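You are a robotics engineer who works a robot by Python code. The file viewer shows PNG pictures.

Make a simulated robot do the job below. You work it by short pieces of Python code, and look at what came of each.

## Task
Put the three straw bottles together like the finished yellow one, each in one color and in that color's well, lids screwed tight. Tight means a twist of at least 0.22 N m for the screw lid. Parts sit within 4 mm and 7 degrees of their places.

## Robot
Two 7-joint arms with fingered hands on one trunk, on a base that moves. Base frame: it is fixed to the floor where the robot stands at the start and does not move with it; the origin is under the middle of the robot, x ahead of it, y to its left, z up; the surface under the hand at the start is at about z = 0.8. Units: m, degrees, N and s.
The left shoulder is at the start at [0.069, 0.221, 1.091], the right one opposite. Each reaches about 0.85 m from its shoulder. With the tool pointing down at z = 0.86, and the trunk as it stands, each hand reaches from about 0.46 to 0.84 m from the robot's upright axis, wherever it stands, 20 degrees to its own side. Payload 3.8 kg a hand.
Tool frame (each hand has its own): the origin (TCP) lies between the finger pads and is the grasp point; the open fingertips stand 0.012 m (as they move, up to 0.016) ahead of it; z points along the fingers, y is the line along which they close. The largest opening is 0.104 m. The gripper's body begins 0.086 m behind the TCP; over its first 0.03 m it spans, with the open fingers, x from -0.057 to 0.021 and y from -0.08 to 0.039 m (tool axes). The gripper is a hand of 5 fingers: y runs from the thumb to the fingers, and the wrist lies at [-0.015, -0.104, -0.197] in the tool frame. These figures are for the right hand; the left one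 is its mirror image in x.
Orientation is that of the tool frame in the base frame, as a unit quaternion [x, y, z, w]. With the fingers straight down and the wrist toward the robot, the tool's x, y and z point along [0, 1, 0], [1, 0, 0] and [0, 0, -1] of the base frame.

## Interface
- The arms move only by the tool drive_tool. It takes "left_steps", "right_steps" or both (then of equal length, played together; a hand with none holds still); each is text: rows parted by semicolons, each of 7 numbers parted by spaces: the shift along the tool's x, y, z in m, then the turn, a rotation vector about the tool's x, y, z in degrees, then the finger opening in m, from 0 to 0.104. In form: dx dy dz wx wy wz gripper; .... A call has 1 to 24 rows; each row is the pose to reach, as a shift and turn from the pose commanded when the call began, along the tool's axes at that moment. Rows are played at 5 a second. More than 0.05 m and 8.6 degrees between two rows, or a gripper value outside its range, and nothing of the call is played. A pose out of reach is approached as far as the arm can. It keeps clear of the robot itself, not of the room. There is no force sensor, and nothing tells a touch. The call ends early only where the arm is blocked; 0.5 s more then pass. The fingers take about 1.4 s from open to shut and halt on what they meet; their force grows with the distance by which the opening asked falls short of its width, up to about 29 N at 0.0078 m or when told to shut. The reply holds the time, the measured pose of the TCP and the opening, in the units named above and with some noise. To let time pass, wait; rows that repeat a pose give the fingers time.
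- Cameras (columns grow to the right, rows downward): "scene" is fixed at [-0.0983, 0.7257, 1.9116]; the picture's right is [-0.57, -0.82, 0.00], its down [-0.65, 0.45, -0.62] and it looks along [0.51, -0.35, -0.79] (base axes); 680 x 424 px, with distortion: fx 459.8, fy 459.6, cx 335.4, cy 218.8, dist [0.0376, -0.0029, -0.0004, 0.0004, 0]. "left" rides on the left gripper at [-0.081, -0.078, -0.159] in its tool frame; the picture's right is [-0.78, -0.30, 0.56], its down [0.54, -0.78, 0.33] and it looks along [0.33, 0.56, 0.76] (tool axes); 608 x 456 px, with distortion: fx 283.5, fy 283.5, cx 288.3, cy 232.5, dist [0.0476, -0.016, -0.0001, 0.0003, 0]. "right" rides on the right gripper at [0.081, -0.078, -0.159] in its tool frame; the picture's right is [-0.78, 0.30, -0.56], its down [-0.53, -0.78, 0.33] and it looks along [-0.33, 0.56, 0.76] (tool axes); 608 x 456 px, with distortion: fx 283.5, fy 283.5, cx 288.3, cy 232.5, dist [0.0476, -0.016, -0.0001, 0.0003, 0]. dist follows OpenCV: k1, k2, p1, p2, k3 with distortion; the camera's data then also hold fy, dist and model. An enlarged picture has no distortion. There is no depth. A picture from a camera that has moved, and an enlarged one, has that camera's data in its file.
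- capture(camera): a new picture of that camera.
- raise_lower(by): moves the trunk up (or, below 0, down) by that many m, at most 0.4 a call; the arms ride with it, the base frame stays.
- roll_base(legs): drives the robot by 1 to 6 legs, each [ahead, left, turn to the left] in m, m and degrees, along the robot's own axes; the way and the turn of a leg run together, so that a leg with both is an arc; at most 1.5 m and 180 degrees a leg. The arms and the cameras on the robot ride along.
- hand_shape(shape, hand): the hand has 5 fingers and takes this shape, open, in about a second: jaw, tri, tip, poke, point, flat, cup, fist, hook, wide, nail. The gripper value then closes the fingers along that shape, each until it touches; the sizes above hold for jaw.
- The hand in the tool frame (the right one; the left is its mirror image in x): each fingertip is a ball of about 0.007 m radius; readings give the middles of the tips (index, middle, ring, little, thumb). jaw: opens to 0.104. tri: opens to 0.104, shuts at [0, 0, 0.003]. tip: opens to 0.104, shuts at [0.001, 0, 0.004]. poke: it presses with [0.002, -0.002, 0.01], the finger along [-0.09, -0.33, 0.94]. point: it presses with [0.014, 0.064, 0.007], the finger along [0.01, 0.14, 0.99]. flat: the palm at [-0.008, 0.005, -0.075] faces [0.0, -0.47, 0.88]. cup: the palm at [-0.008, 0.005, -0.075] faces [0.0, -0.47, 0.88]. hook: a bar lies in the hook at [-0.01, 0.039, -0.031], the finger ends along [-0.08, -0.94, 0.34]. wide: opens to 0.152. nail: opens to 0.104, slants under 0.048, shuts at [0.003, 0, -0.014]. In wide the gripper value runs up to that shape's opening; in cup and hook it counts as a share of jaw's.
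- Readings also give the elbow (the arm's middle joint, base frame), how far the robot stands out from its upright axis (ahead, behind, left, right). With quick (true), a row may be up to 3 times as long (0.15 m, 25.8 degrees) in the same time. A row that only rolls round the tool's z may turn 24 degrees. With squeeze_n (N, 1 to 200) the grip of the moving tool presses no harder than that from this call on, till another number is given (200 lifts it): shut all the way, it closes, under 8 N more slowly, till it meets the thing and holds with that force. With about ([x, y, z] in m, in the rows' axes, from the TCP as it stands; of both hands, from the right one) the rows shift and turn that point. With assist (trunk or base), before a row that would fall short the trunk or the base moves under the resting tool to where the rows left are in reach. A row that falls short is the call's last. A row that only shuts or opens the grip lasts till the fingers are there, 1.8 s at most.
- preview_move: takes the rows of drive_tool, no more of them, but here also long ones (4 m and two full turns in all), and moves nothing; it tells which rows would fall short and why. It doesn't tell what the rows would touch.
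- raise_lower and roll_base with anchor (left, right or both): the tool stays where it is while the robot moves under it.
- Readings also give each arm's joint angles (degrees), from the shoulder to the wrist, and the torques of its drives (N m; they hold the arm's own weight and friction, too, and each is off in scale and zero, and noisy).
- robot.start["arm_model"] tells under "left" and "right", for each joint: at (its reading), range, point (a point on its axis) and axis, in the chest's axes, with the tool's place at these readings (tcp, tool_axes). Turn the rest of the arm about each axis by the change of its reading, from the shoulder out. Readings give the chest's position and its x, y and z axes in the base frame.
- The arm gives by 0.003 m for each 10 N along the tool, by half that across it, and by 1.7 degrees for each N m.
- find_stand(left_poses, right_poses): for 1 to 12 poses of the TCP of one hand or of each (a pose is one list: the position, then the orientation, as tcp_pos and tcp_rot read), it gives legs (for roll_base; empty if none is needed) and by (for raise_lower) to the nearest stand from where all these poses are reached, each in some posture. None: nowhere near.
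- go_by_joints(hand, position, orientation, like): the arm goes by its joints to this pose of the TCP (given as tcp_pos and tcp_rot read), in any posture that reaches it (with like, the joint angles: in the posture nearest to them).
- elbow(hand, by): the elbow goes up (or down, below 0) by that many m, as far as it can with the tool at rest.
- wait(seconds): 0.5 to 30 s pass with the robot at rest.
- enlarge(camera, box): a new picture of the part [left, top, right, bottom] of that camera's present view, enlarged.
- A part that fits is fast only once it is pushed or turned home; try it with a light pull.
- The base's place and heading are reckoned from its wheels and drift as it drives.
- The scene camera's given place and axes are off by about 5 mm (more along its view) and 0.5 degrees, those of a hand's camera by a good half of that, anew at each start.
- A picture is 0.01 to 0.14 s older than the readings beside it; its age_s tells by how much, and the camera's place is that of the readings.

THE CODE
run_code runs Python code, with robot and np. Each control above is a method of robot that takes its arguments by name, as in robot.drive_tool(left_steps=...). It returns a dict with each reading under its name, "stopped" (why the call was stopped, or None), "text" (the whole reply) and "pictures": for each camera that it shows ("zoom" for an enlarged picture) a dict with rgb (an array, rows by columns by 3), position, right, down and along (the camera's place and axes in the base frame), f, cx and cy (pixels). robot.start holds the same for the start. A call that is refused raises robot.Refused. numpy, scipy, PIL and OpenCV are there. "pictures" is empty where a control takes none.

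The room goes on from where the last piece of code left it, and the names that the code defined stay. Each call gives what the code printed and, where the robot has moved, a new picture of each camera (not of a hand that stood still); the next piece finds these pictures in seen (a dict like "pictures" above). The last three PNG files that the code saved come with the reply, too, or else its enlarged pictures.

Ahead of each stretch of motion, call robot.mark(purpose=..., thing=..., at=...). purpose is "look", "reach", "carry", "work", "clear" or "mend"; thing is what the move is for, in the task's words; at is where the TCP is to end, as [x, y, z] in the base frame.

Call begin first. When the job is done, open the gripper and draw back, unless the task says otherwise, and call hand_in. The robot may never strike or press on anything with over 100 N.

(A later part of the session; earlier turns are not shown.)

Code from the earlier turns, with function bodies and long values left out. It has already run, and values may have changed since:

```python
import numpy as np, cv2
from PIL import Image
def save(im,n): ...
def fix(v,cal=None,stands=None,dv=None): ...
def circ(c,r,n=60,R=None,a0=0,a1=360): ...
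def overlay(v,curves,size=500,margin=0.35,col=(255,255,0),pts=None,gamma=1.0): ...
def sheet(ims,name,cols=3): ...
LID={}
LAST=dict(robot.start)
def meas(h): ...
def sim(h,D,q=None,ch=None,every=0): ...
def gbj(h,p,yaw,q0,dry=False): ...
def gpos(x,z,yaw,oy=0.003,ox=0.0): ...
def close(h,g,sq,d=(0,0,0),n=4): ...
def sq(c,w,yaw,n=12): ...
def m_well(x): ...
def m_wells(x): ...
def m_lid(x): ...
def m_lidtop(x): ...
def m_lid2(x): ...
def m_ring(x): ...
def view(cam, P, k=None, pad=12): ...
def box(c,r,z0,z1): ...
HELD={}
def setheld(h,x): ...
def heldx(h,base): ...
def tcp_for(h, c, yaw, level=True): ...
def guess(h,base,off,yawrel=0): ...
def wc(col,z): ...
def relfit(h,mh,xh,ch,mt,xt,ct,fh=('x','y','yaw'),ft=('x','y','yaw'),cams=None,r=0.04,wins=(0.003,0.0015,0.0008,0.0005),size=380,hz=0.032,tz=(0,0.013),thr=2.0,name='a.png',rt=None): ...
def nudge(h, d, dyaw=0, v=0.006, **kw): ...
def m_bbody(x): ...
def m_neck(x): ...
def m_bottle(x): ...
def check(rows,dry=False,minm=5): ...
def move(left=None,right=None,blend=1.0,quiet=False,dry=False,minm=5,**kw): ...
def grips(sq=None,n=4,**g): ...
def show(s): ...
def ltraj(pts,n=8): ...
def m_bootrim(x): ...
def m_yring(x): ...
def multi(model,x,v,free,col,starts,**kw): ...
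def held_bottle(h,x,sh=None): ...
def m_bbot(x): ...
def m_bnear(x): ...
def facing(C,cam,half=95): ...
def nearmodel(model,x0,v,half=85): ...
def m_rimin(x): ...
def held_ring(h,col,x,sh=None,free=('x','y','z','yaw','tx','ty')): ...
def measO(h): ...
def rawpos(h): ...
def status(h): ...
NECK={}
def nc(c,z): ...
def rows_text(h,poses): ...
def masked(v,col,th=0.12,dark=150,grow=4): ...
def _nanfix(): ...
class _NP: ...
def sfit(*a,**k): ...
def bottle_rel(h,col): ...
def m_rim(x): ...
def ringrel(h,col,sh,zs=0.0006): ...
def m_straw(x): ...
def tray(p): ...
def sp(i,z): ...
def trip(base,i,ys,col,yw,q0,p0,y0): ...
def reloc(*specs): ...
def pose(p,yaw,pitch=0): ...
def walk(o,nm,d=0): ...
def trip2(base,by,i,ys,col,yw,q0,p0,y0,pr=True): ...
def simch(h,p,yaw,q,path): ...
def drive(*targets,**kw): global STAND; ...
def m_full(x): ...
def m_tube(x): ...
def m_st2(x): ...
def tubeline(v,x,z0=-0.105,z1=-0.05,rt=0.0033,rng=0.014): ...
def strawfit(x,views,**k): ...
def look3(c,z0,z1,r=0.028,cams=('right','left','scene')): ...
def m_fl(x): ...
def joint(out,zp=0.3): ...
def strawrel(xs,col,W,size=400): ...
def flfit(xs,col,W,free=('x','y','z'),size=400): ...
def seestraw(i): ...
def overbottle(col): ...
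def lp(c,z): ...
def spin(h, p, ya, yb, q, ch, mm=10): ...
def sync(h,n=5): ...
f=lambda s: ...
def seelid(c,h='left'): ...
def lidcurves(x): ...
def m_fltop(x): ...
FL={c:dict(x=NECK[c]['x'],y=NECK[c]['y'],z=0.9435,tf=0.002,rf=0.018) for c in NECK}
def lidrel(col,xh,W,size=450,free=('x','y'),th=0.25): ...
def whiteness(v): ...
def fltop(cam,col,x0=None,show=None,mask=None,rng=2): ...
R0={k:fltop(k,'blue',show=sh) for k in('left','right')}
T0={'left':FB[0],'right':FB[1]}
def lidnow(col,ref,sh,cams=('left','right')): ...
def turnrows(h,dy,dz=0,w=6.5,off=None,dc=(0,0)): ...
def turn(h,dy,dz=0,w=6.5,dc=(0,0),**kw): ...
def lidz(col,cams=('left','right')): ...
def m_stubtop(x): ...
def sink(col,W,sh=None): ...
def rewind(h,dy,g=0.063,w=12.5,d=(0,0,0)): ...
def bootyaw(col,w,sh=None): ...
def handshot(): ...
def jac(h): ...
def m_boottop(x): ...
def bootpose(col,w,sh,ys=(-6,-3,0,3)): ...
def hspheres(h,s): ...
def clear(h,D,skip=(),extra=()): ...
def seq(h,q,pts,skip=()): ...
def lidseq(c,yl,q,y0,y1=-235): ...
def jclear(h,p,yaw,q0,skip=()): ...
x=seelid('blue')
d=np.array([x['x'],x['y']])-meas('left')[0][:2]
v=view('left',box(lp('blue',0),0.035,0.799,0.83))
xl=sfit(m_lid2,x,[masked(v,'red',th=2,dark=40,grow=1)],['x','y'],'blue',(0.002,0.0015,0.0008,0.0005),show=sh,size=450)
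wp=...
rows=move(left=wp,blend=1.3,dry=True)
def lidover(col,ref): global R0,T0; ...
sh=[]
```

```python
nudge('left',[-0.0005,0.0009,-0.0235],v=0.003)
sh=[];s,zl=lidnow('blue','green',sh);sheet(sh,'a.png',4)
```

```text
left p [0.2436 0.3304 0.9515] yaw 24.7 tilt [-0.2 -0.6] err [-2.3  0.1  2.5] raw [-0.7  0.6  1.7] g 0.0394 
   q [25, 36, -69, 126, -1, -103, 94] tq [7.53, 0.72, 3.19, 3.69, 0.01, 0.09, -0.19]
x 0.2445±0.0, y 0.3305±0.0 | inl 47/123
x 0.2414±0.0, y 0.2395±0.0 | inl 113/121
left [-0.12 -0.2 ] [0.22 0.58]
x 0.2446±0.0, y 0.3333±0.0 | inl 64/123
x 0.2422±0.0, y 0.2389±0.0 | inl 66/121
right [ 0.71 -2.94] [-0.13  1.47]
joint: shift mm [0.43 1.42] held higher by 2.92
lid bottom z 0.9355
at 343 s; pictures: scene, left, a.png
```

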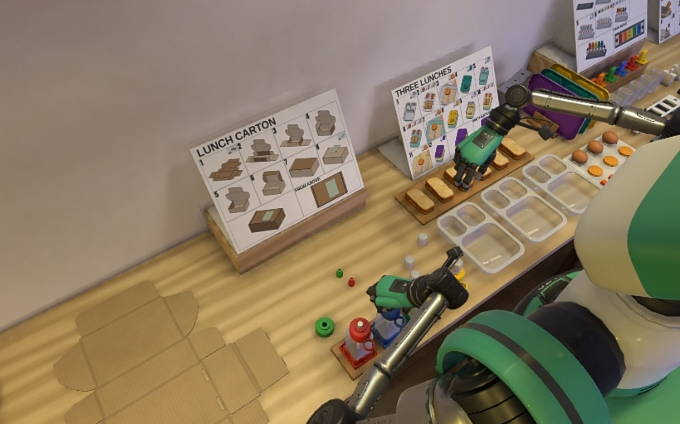

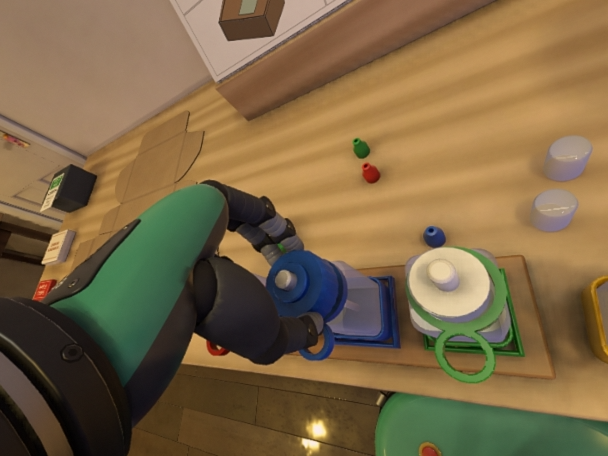

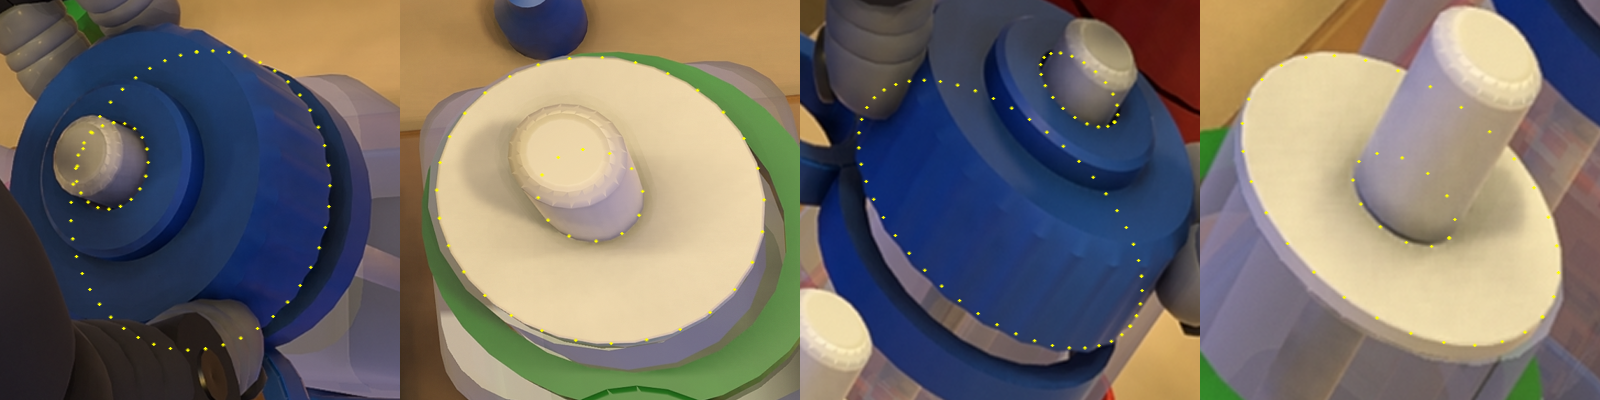

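```python
robot.mark(purpose='work',thing='screw the blue lid on',at=[0.245,0.33,0.947])
turn('left',-268,-0.002,w=7.6)
print(LAST['left_fingertips'])
W=lidz('blue');save(np.array(Image.open('a.png')),'b.png')
a,sh=sink('blue',W[:1]);sheet(sh,'a.png')
```

```text
left p [0.2453 0.3302 0.9497] yaw 116.8 tilt [ 0.4 -0.4] err [-1.7 -0.8  2.7] raw [-1.2 -1.4  2.7] g 0.0399 
   q [79, 18, -111, 95, 88, -102, -161] tq [17.42, -0.84, 5.0, 0.7, -0.19, 0.03, -0.29]
[[-0.0086, 0.028, 0.0046], [0.0091, 0.0261, 0.0035], [0.0257, -0.0048, -0.0656], [0.0366, -0.006, -0.0703], [-0.0014, -0.0284, 0.0029]]
x 0.2442±0.0, y 0.3312±0.0 | inl 34/123
x 0.2432±0.0, y 0.3302±0.0 | inl 25/62
left [-1.06 -0.95] [-0.7   0.23] lid bottom 0.9298
at 352 s; pictures: scene, left, b.png, a.png
```

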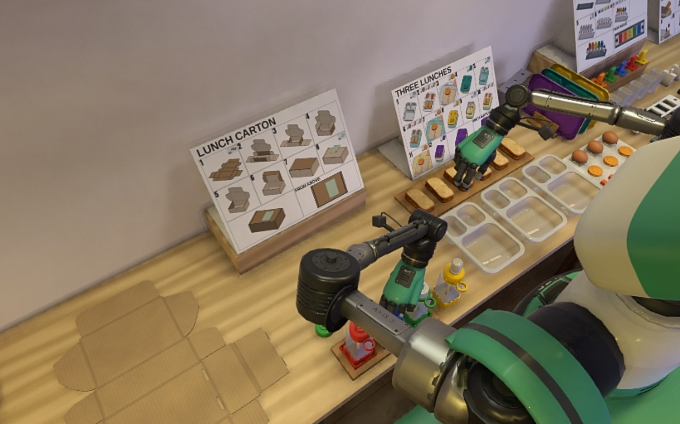

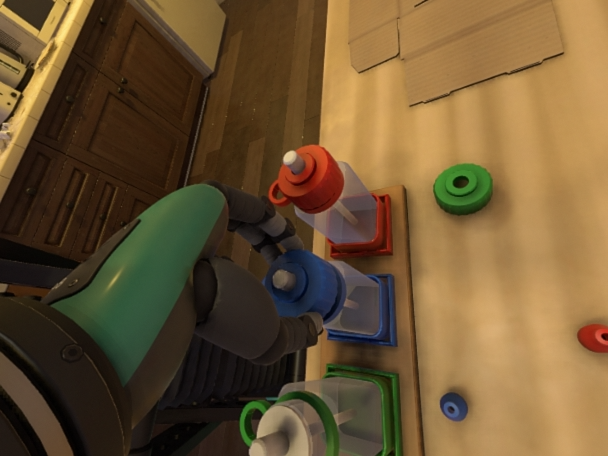

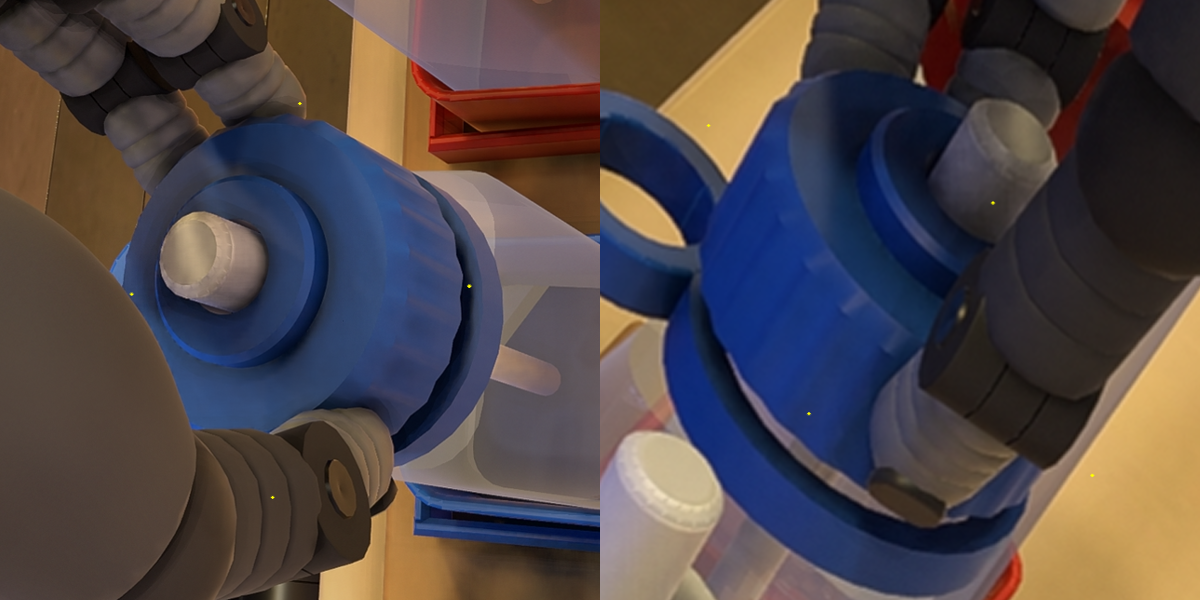

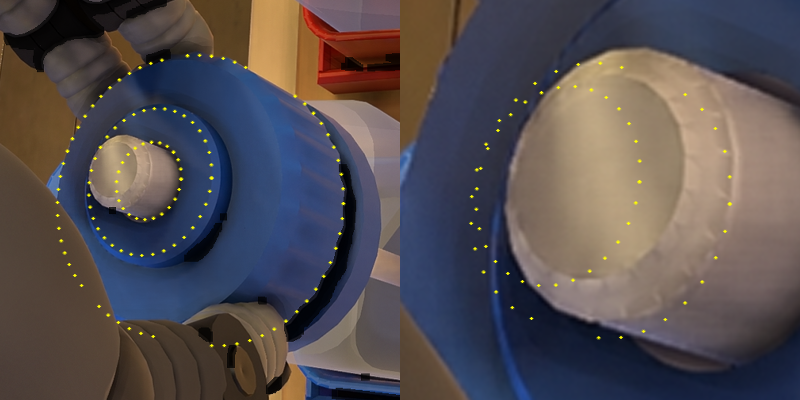

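```python
def regrip(col,dy,zl,sq=15,d=(0,0,0)):
    rewind('left',dy,g=0.062,d=d)
    p=meas('left')[0];xh=dict(xl,x=p[0],y=p[1],z=zl,tx=0,ty=0);sh=[]
    w=view('left',box([xh['x'],xh['y']],0.04,0.92,0.96),4)
    a=sfit(m_lid2,xh,[w],['x','y'],col,(0.003,0.0012,0.0007,0.0005),show=sh,size=500);sheet(sh,'c.png')
    dd=np.array([a['x'],a['y']])-meas('left')[0][:2];print('lid-TCP',(dd*1e3).round(1));assert np.linalg.norm(dd)<0.0035
    close('left',0.0,sq,n=3,d=(dd[0]*0.5,dd[1]*0.5,0));HELD['left']=(np.array([0,0.0003,meas('left')[0][2]-zl]),HELD['left'][1])
regrip('blue',268,0.9315,d=(-0.0008,-0.0005,0.0008))
turn('left',-268,-0.0022,w=7.6)
print(LAST['left_fingertips'])
W=lidz('blue')
```

```text
m10 j7 e0.000 j4 87 st 25 ez 1.16 q[39, 39, -82, 126, 8, -102, 104]
left p [0.2453 0.3298 0.949 ] yaw 24.5 tilt [-0.1 -0.5] err [-0.8 -0.8  1.2] raw [-1.  -0.8  0.5] g 0.0616 
   q [36, 39, -80, 126, 5, -102, 102] tq [11.14, 0.8, 4.83, 4.98, -0.51, -0.07, -0.03]
x 0.2462±0.0, y 0.3314±0.0 | inl 26/123
lid-TCP [0.9 1.7]
left p [0.2458 0.3302 0.9488] yaw 24.5 tilt [ 0.  -0.4] err [-0.8 -1.1  1. ] raw [-0.6 -1.4 -0.4] g 0.0409 
   q [36, 39, -80, 126, 6, -102, 102] tq [12.07, 1.24, 5.18, 4.21, -0.6, -0.19, -0.14]
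   tips [[-0.0085, 0.0277, 0.0043], [0.009, 0.0282, 0.0032], [-0.0001, -0.0264, 0.0039]]
left p [0.2463 0.3303 0.9475] yaw 116.7 tilt [ 0.2 -0.5] err [-0.7 -1.   1.9] raw [-0.3 -1.8  0. ] g 0.0402 
   q [80, 17, -112, 94, 88, -101, -162] tq [19.41, -1.43, 6.44, 1.02, 0.06, -0.69, -0.08]
[[-0.0085, 0.0277, 0.0043], [0.009, 0.0282, 0.0032], [0.0257, -0.0044, -0.0654], [0.0372, -0.0055, -0.0703], [-0.0001, -0.0264, 0.0039]]
at 371 s; pictures: scene, left, c.png, a.png
```

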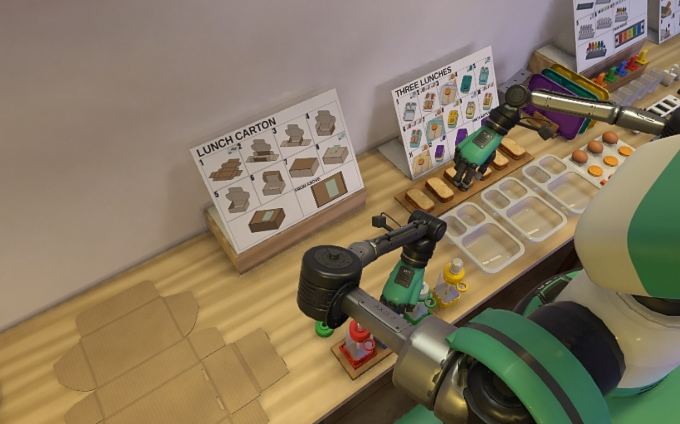

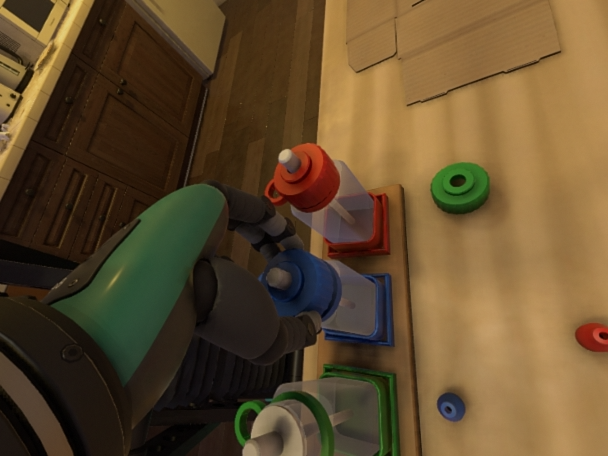

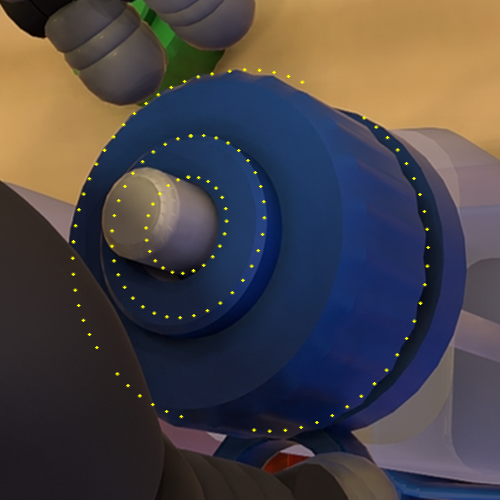

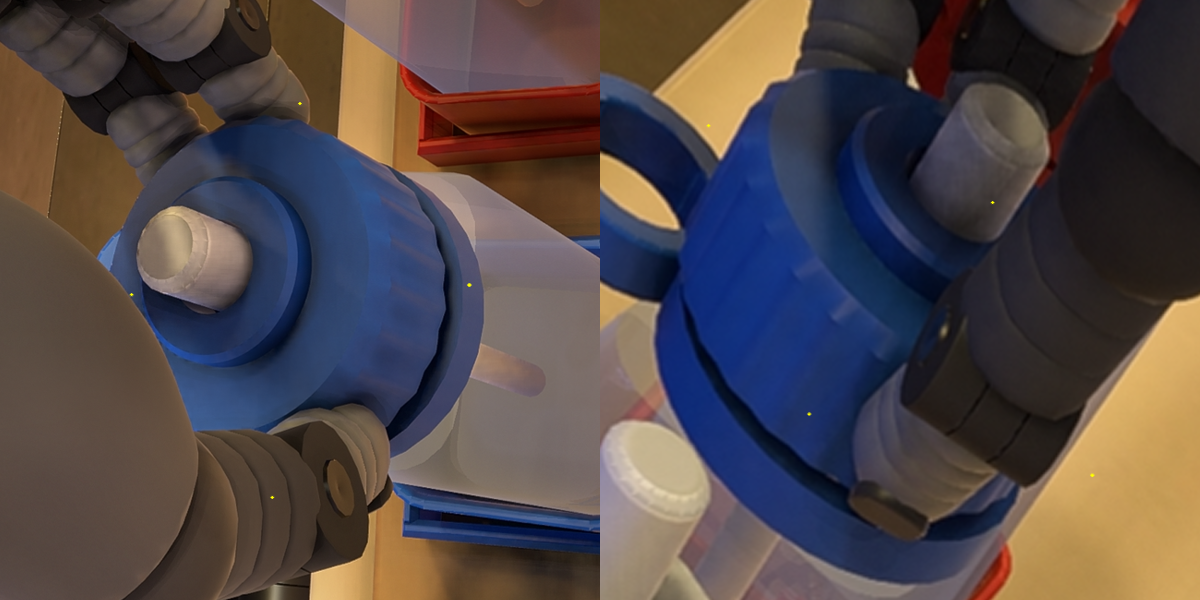

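```python
regrip('blue',255,0.929,d=(0,-0.0005,0.0003))
p0=handshot()
turn('left',-205,-0.0014,w=7.6)
print(LAST['left_fingertips'])
p1=handshot();save(np.hstack([p0,p1]),'b.png')
W=lidz('blue')
```

```text
m10 j7 e0.000 j4 86 st 26 ez 1.18 q[41, 44, -85, 128, 8, -92, 96]
left p [0.2458 0.3304 0.9462] yaw 11.8 tilt [-0.2 -0.1] err [-1.2 -0.3  0.3] raw [-0.6 -1.6 -0.6] g 0.0619 
   q [40, 44, -84, 128, 7, -92, 95] tq [11.69, 1.02, 5.16, 4.53, -0.56, -0.04, -0.03]
x 0.2450±0.0, y 0.3313±0.0 | inl 28/123
lid-TCP [-0.8  0.9]
left p [0.2448 0.3289 0.9466] yaw 11.9 tilt [-0.1 -0.2] err [-1.8 -2.3  0.7] raw [ 1.  -1.5  1.3] g 0.0407 
   q [40, 44, -84, 128, 7, -92, 95] tq [12.29, 0.92, 5.17, 4.98, -0.76, -0.05, -0.05]
   tips [[-0.0081, 0.0264, 0.0031], [0.0083, 0.0276, 0.0043], [-0.0006, -0.0275, 0.0037]]
left p [0.2459 0.3301 0.9443] yaw 167.1 tilt [-0.1 -0.4] err [-1.3 -1.1 -0.2] raw [-0.8  0.2  0.3] g 0.0398 
   q [76, 24, -106, 86, 106, -92, -131] tq [19.87, -0.65, 6.84, 0.98, -0.05, -0.31, -0.55]
[[-0.0089, 0.0269, 0.0034], [0.01, 0.0266, 0.0028], [0.0242, -0.0039, -0.0639], [0.0373, -0.0051, -0.0696], [-0.0043, -0.0284, 0.0028]]
at 387 s; pictures: scene, left, c.png, b.png, a.png
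```

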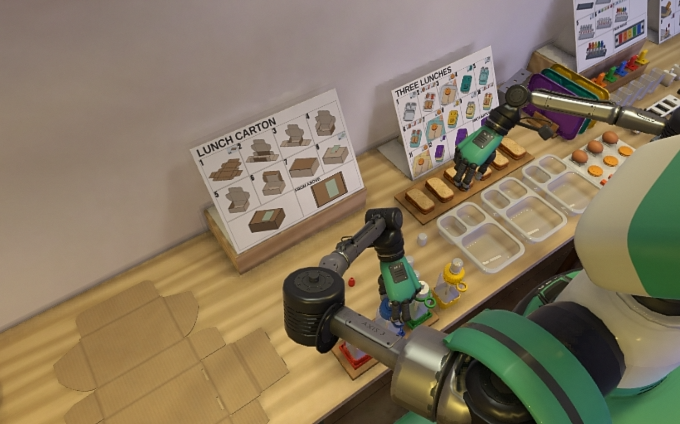

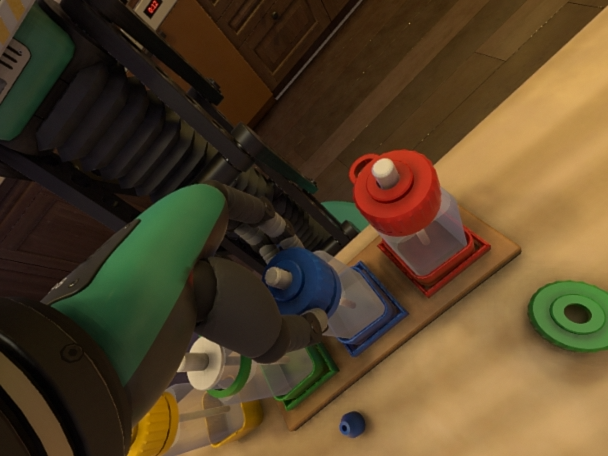

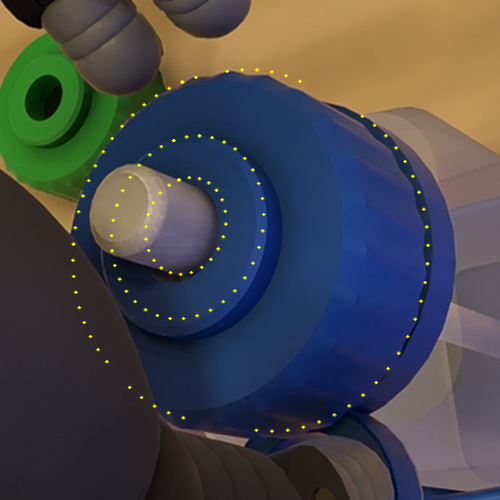

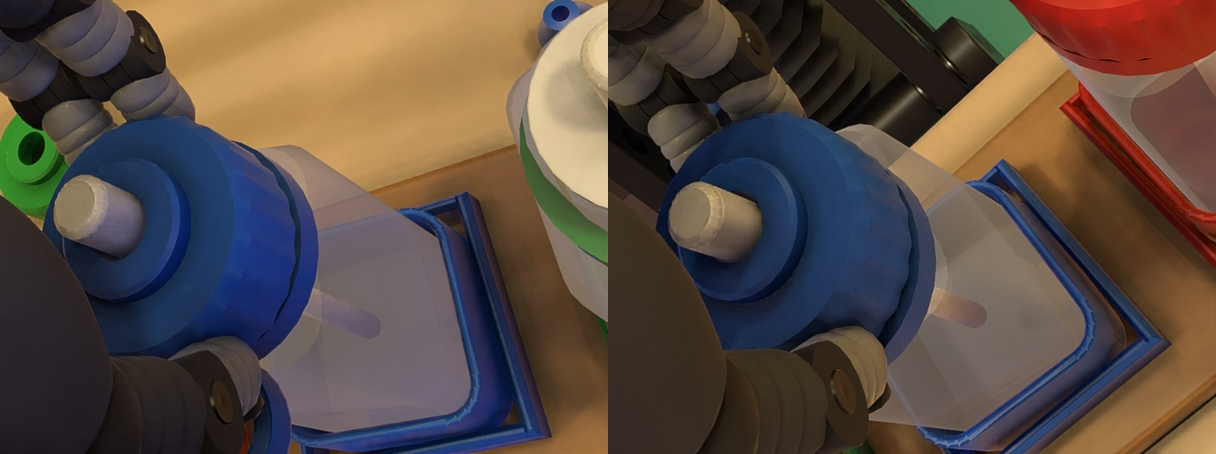

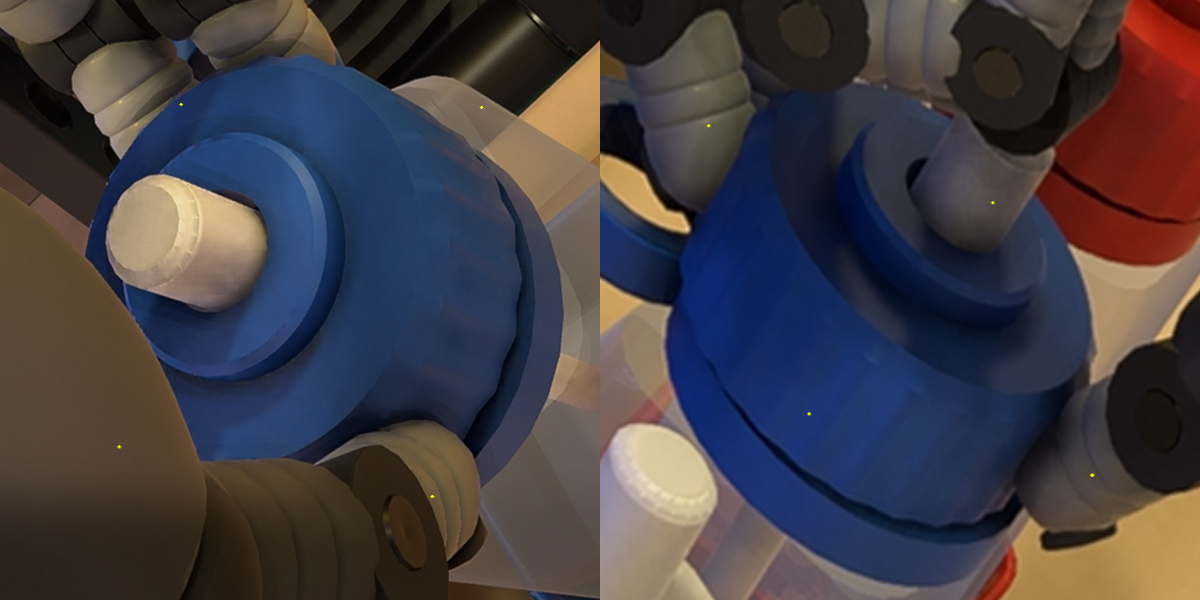

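```python
robot.mark(purpose='clear',thing='blue lid',at=[0.33,0.43,1.0])
grips(left=0.064,n=3)
wp=[dict(d=[0,0,0.05],v=0.02),dict(p=[0.27,0.355,1.008],yaw=-178,g=0.064),dict(p=[0.345,0.45,0.995],yaw=-128)]
rows=move(left=wp,dry=True);clear('left',rows['left'],('blue lid',))
s=sim('left',rows['left']);s=sim('left',ltraj([([0.345,0.45,0.995],-128),(lp('green',0.88),-100)]),s['q']);lidseq('green',-100,s['q'],15)
move(left=wp)
jclear('left',lp('green',0.875),-100,[41,47,-61,75,100,-67,-89])
```

```text
left p [0.2468 0.3302 0.944 ] yaw 166.6 tilt [ 0.2 -0.3] err [-0.4 -0.9 -0.5] raw [-0.3 -1.2  0.3] g 0.0652 
   q [76, 24, -106, 86, 106, -92, -132] tq [19.5, -0.01, 5.94, 1.5, 0.3, -0.54, -0.11]
left {'q': [77.0, 48.9, -96.7, 78.9, 121.8, -79.2, -105.2], 'margin': 20, 'j': 6, 'err': 0.0, 'elbow': [0.14, 0.66, 1.3], 'ezmin': 1.27, 'j4': 79, 'step': 3, 'n': 13}
ok True
   clearance [('blue top', (0.015, 1, 11)), ('blue body', (0.016, 0, 11)), ('red top', (0.028, 8, 10))]
[ 64  49 -98  74 124 -54 -95] | carry m12 j6 e0.000 j4 61 st 21 ez 1.21 q[63, 22, -104, 117, 23, -98, 117] | range 30 j6, -75 j3 | 3 strokes m12 j3 e0.000 j4 115 st 11 ez 1.18 q[90, 36, -126, 115, 53, -22, 26]
left p [0.3406 0.4494 0.9955] yaw -128.2 tilt [ 0.1 -0.4] err [-4.4 -0.6  0.5] raw [-1.8 -0.7  0.2] g 0.0652 
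   q [77, 49, -96, 80, 121, -79, -105] tq [19.16, 2.36, 6.43, 0.57, 0.42, -0.11, -0.05]
[ 41.  46. -61.  74. 100. -67. -90.]
   clearance [('red body', (0.037, 15, 6)), ('red lid', (0.04, 3, 10)), ('red top', (0.047, 1, 10))]
[[   0.341    0.449    0.996 -128.271    0.06    -0.335]
 [   0.346    0.441    0.973 -123.772    0.142    0.41 ]
 [   0.349    0.437    0.95  -118.643    0.035    0.888]
 [   0.35     0.437    0.926 -112.931   -0.132    1.004]
 [   0.35     0.442    0.901 -106.691   -0.2      0.707]
 [   0.346    0.452    0.875  -99.997    0.007    0.002]]
at 392 s; pictures: scene, left
```

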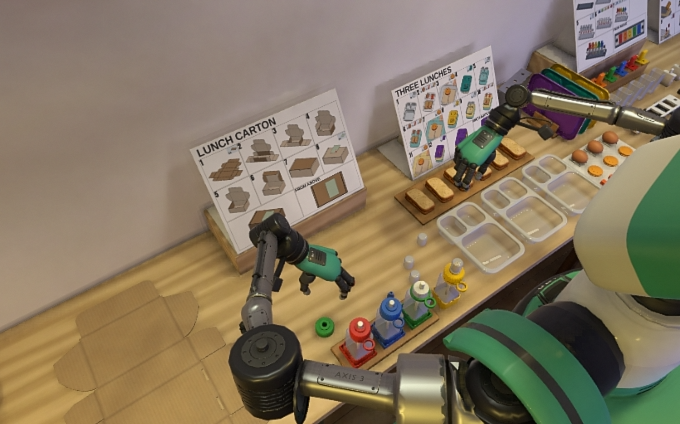

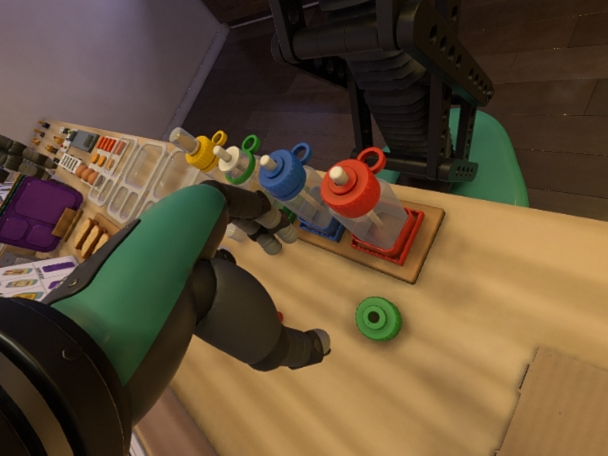

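```python
robot.mark(purpose='reach',thing='green lid',at=[0.346,0.452,0.817])
gbj('left',lp('green',0.872),-100,[43,47,-64,75,101,-66,-89])
x=seelid('green');LID['green']=x
wp=[dict(p=gpos(x,0.8158,-100,oy=0.0),g=0.063,v=0.018)];rows=move(left=wp,dry=True);clear('left',rows['left'])
move(left=wp)
x=seelid('green');d=np.array([x['x'],x['y']])-meas('left')[0][:2];assert np.linalg.norm(d)<0.004
close('left',0.0,15,d=(d[0]*0.7,d[1]*0.7,0),n=3)
v=view('left',box(lp('green',0),0.035,0.799,0.83));sh=[]
xl=sfit(m_lid2,x,[masked(v,'red',th=2,dark=40,grow=1)],['x','y'],'green',(0.002,0.0015,0.0008,0.0005),show=sh,size=450);sheet(sh,'a.png');setheld('left',xl)
```

```text
[ 42.  46. -64.  73. 102. -66. -90.]
  tcp [0.34 0.45 1.  ] z [-0.  0. -1.] elbow [0.14 0.67 1.29]
  tcp [0.35 0.44 0.97] z [ 0.01 -0.   -1.  ] elbow [0.14 0.66 1.27]
  tcp [0.35 0.44 0.95] z [ 0.01 -0.01 -1.  ] elbow [0.13 0.66 1.25]
  tcp [0.35 0.44 0.92] z [ 0.01 -0.01 -1.  ] elbow [0.12 0.66 1.23]
  tcp [0.35 0.44 0.9 ] z [ 0.01 -0.01 -1.  ] elbow [0.11 0.66 1.21]
  tcp [0.35 0.45 0.87] z [-0.  0. -1.] elbow [0.09 0.66 1.19]
left p [0.3461 0.4516 0.8716] yaw -100.2 tilt [-0.1  0. ] err [0. 0. 0.] raw [-1.4  0.5  1.3] g 0.0652 
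   q [43, 47, -66, 73, 104, -65, -91] tq [17.99, 5.2, 5.38, 2.66, 0.4, 0.04, -0.14]
None
x 0.3458±0.0, y 0.4505±0.0 | inl 77/123
lid-TCP [-0.3 -1.1]
left {'q': [41.0, 39.5, -66.5, 60.6, 103.8, -62.9, -98.9], 'margin': 50, 'j': 6, 'err': 0.0, 'elbow': [0.1, 0.63, 1.17], 'ezmin': 1.17, 'j4': 61, 'step': 3, 'n': 6}
ok True
   clearance [('red body', (0.035, 5, 6)), ('red lid', (0.046, 5, 6)), ('red top', (0.058, 5, 6))]
left p [0.3454 0.452  0.8168] yaw -100.2 tilt [-0.2 -0. ] err [-0.4  1.6  1. ] raw [-1.1  0.5 -0.3] g 0.0646 
   q [40, 40, -66, 61, 103, -63, -99] tq [17.27, 4.47, 5.24, 3.01, 0.39, 0.0, -0.05]
x 0.3453±0.0, y 0.4510±0.0 | inl 63/123
lid-TCP [-0.1 -1. ]
left p [0.3442 0.4519 0.8148] yaw -100.3 tilt [-0.1 -0.1] err [-1.5  2.2 -1. ] raw [-0.1  2.  -1.7] g 0.0412 
   q [40, 40, -66, 61, 103, -63, -99] tq [17.54, 4.05, 5.56, 2.37, 0.47, -0.12, -0.06]
   tips [[-0.0093, 0.0273, 0.0032], [0.0086, 0.028, 0.0028], [0.0001, -0.0273, 0.003]]
x 0.3429±0.0, y 0.4516±0.0 | inl 56/123
in hand [-1.2  0.5 14.8] axis [-0.1  0.1] yaw rel 100.3
at 397 s; pictures: scene, left, a.png
```

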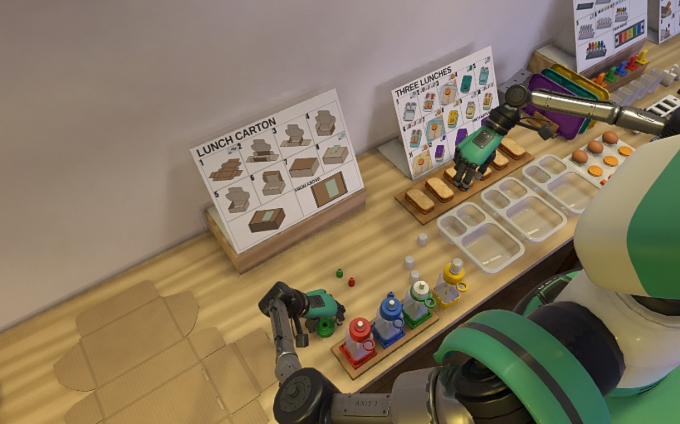

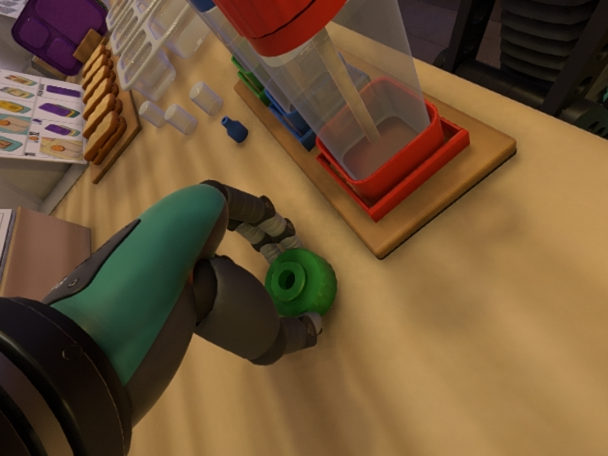

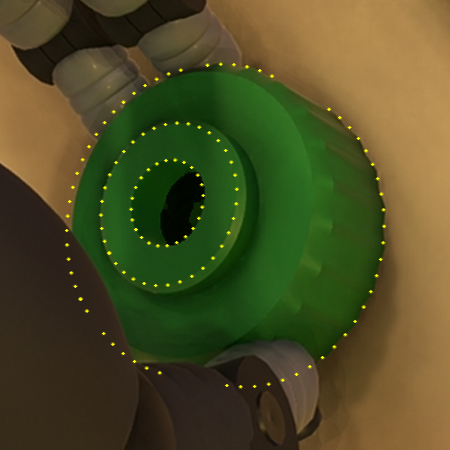

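```python
p=meas('left')[0];xl=sfit(m_lid2,dict(xl,z=p[2]-0.0163),[masked(v,'red',th=2,dark=40,grow=1)],['x','y'],'green',(0.002,0.0015,0.0008,0.0005));setheld('left',xl)
FL['green'].update(x=0.2425,y=0.2392);NECK['green'].update(x=0.2428,y=0.2395)
robot.mark(purpose='carry',thing='green lid to the green bottle',at=[0.243,0.24,0.951])
wp=[dict(d=[0.006,0,0.05],v=0.022),dict(p=[0.365,0.445,0.94],yaw=-90),dict(p=[0.365,0.36,0.997],yaw=-35),dict(p=nc('green',0.998)+[0.05,0.02,0],yaw=16),dict(p=nc('green',0.993),v=0.02)]
rows=move(left=wp,blend=1.3,dry=True);clear('left',rows['left'],('green',))
move(left=wp,blend=1.3)
s,zl=lidover('green',None)
```

```text
x 0.3434±0.0, y 0.4508±0.0 | inl 53/123
in hand [-0.6  1.2 16.3] axis [-0.1  0.1] yaw rel 100.3
left {'q': [35.5, 21.6, -75.5, 121.7, 2.3, -110.4, 90.4], 'margin': 5, 'j': 6, 'err': 0.0, 'elbow': [0.1, 0.54, 1.12], 'ezmin': 1.12, 'j4': 62, 'step': 16, 'n': 23}
ok True
   clearance [('red body', (0.035, 0, 6)), ('red lid', (0.046, 0, 6)), ('blue lid', (0.053, 20, 11))]
left p [0.2424 0.2389 0.9915] yaw 16.3 tilt [-0.1  0. ] err [-0.4 -0.6 -1.5] raw [ 1.2 -0.7 -0.9] g 0.0411 
   q [34, 21, -74, 121, 1, -111, 89] tq [12.19, -3.29, 4.16, 4.84, -0.54, 0.01, -0.15]
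x 0.2424±0.0, y 0.2393±0.0 | inl 84/121
x 0.2416±0.0, y 0.2394±0.0 | inl 49/121
x 0.2436±0.0, y 0.2383±0.0 | inl 58/123
x 0.2432±0.1, y 0.2379±0.1, tx -0.6±0.1, ty 1.0±0.1 | inl 52/123
left [-1.96  1.17] [0.31 0.56]
x 0.2446±0.0, y 0.2375±0.0 | inl 67/123
x 0.2447±0.1, y 0.2365±0.1, tx -1.4±0.1, ty 0.0±0.1 | inl 59/123
right [-2.22  1.79] [-0.16  1.34]
joint: shift mm [-2.14  0.81] held higher by -0.71
lid bottom z 0.9745
at 402 s; pictures: scene, left, a.png
```

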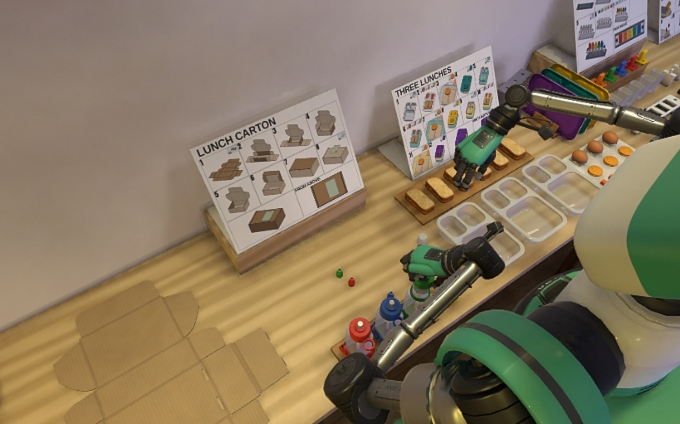

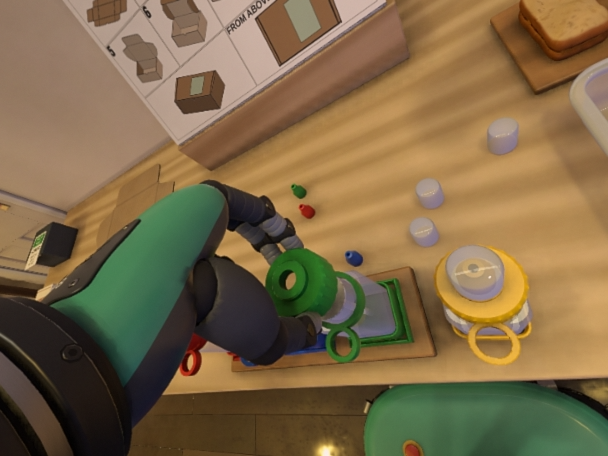

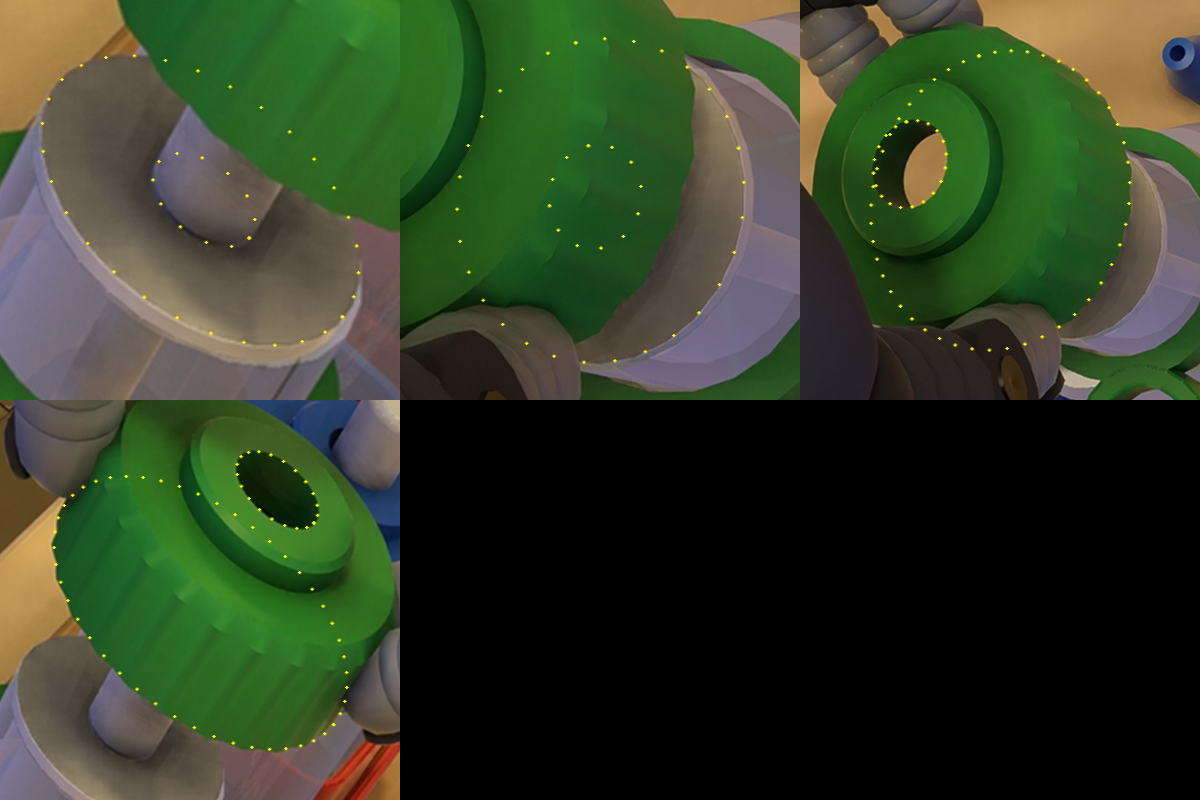

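```python
def m_loop(x):
    c=np.array([x['x'],x['y'],0.919]);f_=lambda r,a0,a1,n:[circ(c+[0,0,z],r,n,None,a0,a1) for z in(0.0002,0.0077)]
    return [(f_(0.0135,65,295,40),1),(f_(0.0094,0,360,40),-1)]
def loopfit(cam,col,x0,sh,wide=True):
    w=view(cam,box([x0['x'],x0['y']],0.018,0.919,0.927),6)
    st=[dict(x=i*0.002,y=j*0.002) for i in(-1,0,1) for j in(-2,-1,0,1,2)] if wide else [{}]
    b=multi(m_loop,x0,w,['x','y'],col,st,win=(0.002,0.001,0.0005));return sfit(m_loop,b,[w],['x','y'],col,(0.0004,),show=sh,size=400)
sh=[];R0={k:loopfit(k,'green',dict(x=0.209,y=0.24),sh) for k in('left','right')}
nudge('left',[-0.0019,0.0008,-0.0203],v=0.007)
def lidnow2(col,sh):
    xh=heldx('left',xl);out=[]
    for k in('left','right'):
        w=view(k,box([xh['x'],xh['y']],0.028,xh['z'],xh['z']+0.026),6 if k=='right' else 4)
        a=sfit(m_lid2,xh,[w],['x','y'],col,(0.002,0.0012,0.0007,0.0005));sh.append(overlay(w,lidcurves(a),400,0.3))
        r=loopfit(k,col,R0[k],sh,False)
        d=np.array([T0[k][i]+r[i]-R0[k][i]-a[i] for i in'xy']);V=fix(w);kk=(np.array([a['x'],a['y']])-V['position'][:2])/(V['position'][2]-a['z']);print(k,(d*1e3).round(2),kk.round(2));out.append((d,kk))
    s=joint(out,0.1);print('lid bottom z %.4f'%(xh['z']+s[2]));return s,xh['z']+s[2]
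s,zl=lidnow2('green',sh);sheet(sh,'a.png')
```

```text
x 0.2068±0.0, y 0.2388±0.0 | inl 62/82
x 0.2074±0.0, y 0.2386±0.0 | inl 64/82
left p [0.2396 0.2402 0.9727] yaw 16.2 tilt [0.  0.1] err [-1.3 -0.1  0. ] raw [ 0.7 -0.   0.7] g 0.0411 
   q [32, 22, -75, 120, -1, -108, 90] tq [11.25, -1.91, 4.51, 4.83, -0.57, 0.12, -0.07]
x 0.2408±0.0, y 0.2396±0.0 | inl 62/123
x 0.2064±0.0, y 0.2389±0.0 | inl 58/82
left [ 0.37 -0.01] [0.31 0.56]
x 0.2424±0.0, y 0.2382±0.0 | inl 69/123
x 0.2074±0.0, y 0.2387±0.0 | inl 66/82
right [-0.06  1.16] [-0.15  1.24]
joint: shift mm [ 0.05 -0.71] held higher by -1.42
lid bottom z 0.9550
at 404 s; pictures: scene, left, a.png
```

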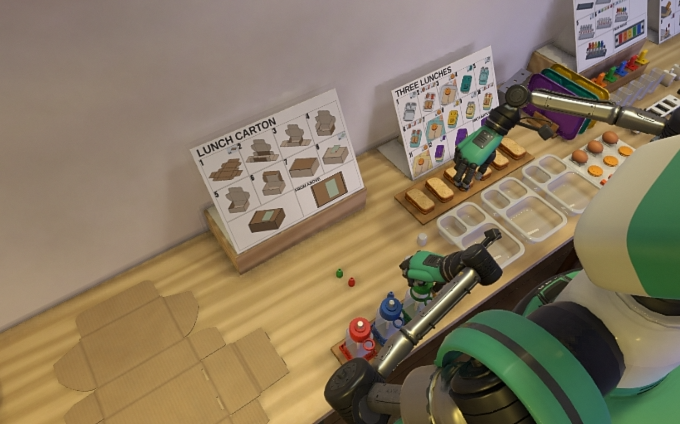

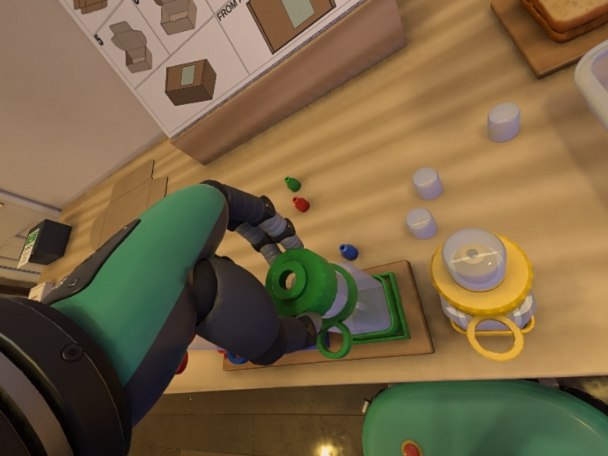

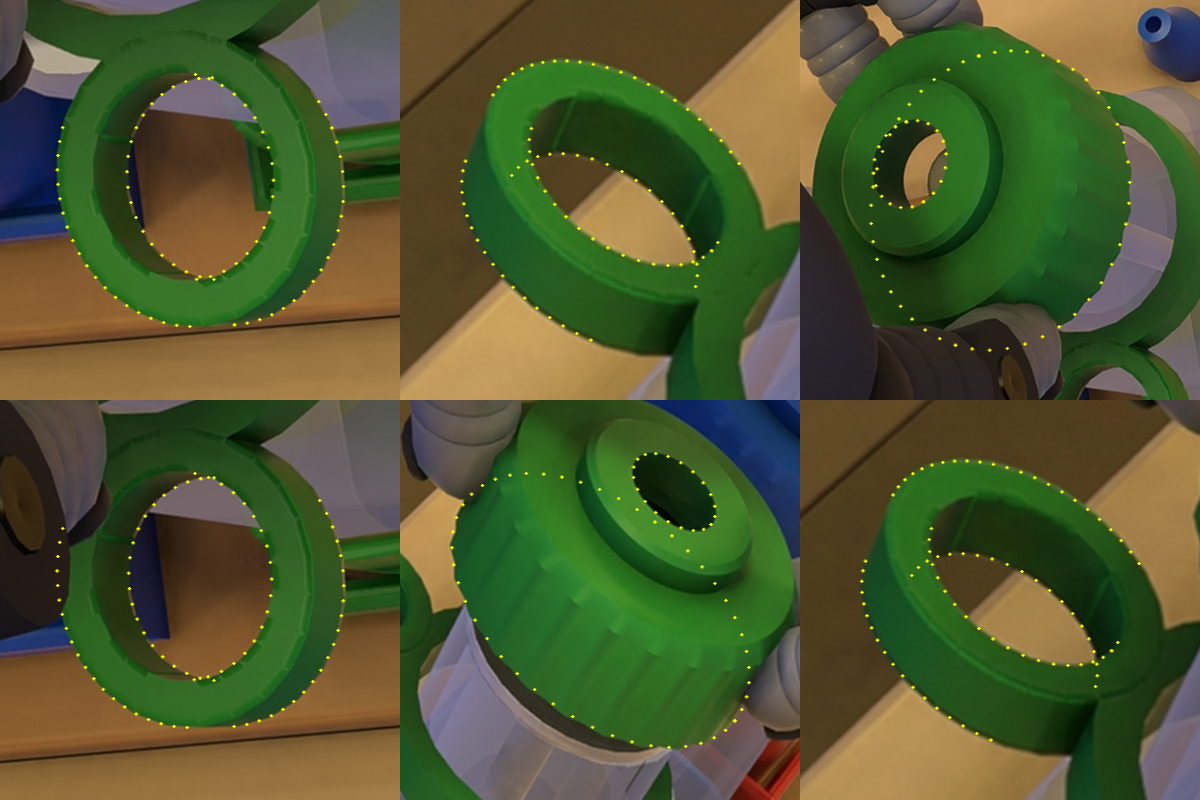

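```python
nudge('left',[0.0002,-0.0004,-0.0238],v=0.003)
sh=[];s,zl=lidnow2('green',sh);sheet(sh,'a.png',4)
rows=turnrows('left',-263,-0.002,7.6);print(f(sim('left',rows['left'])));rows['left'][:,6]=0.062;clear('left',rows['left'],('green',))
```

```text
left p [0.2405 0.2387 0.9505] yaw 16.2 tilt [-0.2 -0.1] err [-0.6 -1.2  1.6] raw [1.2 0.8 1.7] g 0.0403 
   q [32, 22, -77, 117, -2, -105, 92] tq [7.62, -1.21, 2.96, 3.46, -0.04, 0.03, -0.21]
x 0.2424±0.0, y 0.2384±0.0 | inl 52/123
x 0.2069±0.0, y 0.2370±0.0 | inl 43/82
left [-0.66 -0.74] [0.31 0.56]
x 0.2420±0.0, y 0.2394±0.0 | inl 61/123
x 0.2068±0.0, y 0.2376±0.0 | inl 60/82
right [-0.17 -1.17] [-0.14  1.15]
joint: shift mm [-0.35 -0.25] held higher by 0.83
lid bottom z 0.9350
m9 j7 e0.000 j4 73 st 13 ez 1.11 q[76, 0, -109, 79, 90, -104, -163]
   clearance [('blue lid', (0.015, 14, 8)), ('blue top', (0.017, 14, 9)), ('blue body', (0.019, 14, 8))]
at 406 s; pictures: scene, left, a.png
```

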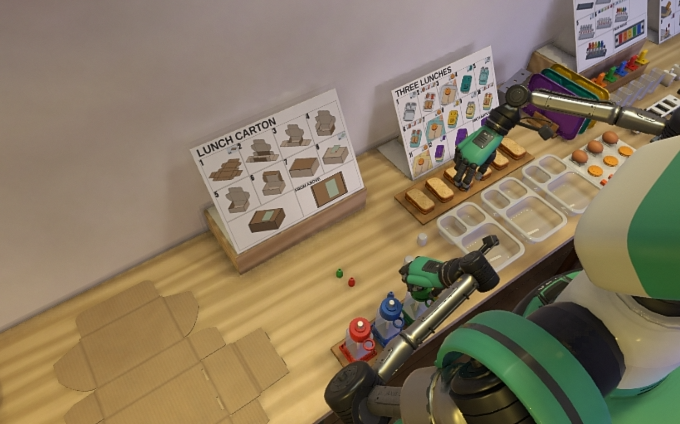

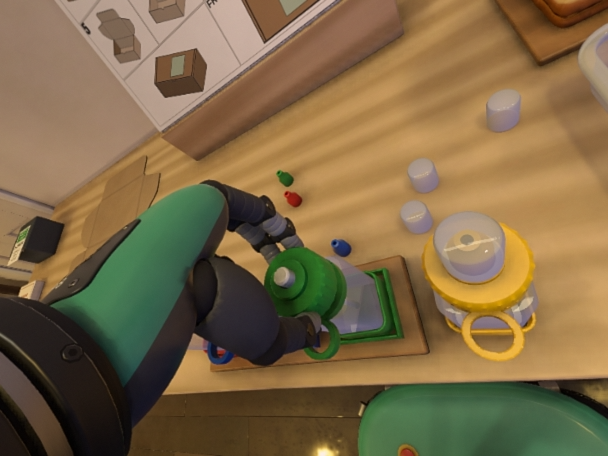

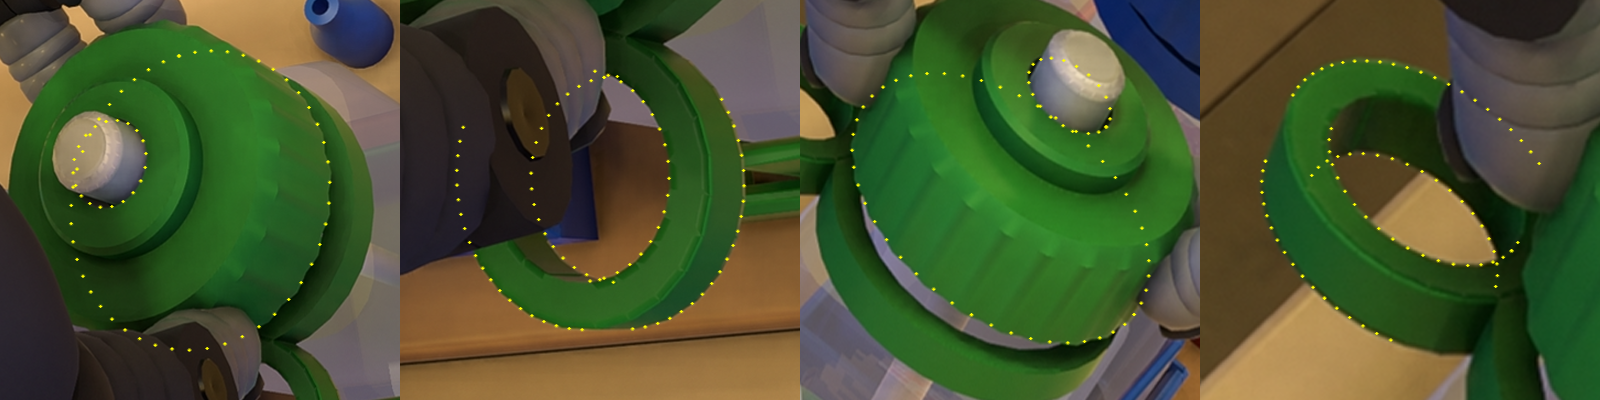

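```python
robot.mark(purpose='work',thing='screw the green lid on',at=[0.242,0.24,0.947])
turn('left',-263,-0.002,w=7.6)
print(LAST['left_fingertips'])
W=lidz('green')
```

```text
left p [0.2428 0.2372 0.9485] yaw 113.4 tilt [0. 0.] err [ 0.5 -1.2  1.6] raw [1.2 0.  1.9] g 0.0403 
   q [76, 1, -108, 79, 89, -106, -163] tq [17.19, -2.01, 4.73, 0.62, -0.04, -0.18, -0.26]
[[-0.0093, 0.0273, 0.0032], [0.0084, 0.027, 0.003], [0.0244, -0.0042, -0.0659], [0.038, -0.005, -0.0703], [-0.0009, -0.0269, 0.0028]]
at 415 s; pictures: scene, left, a.png
```

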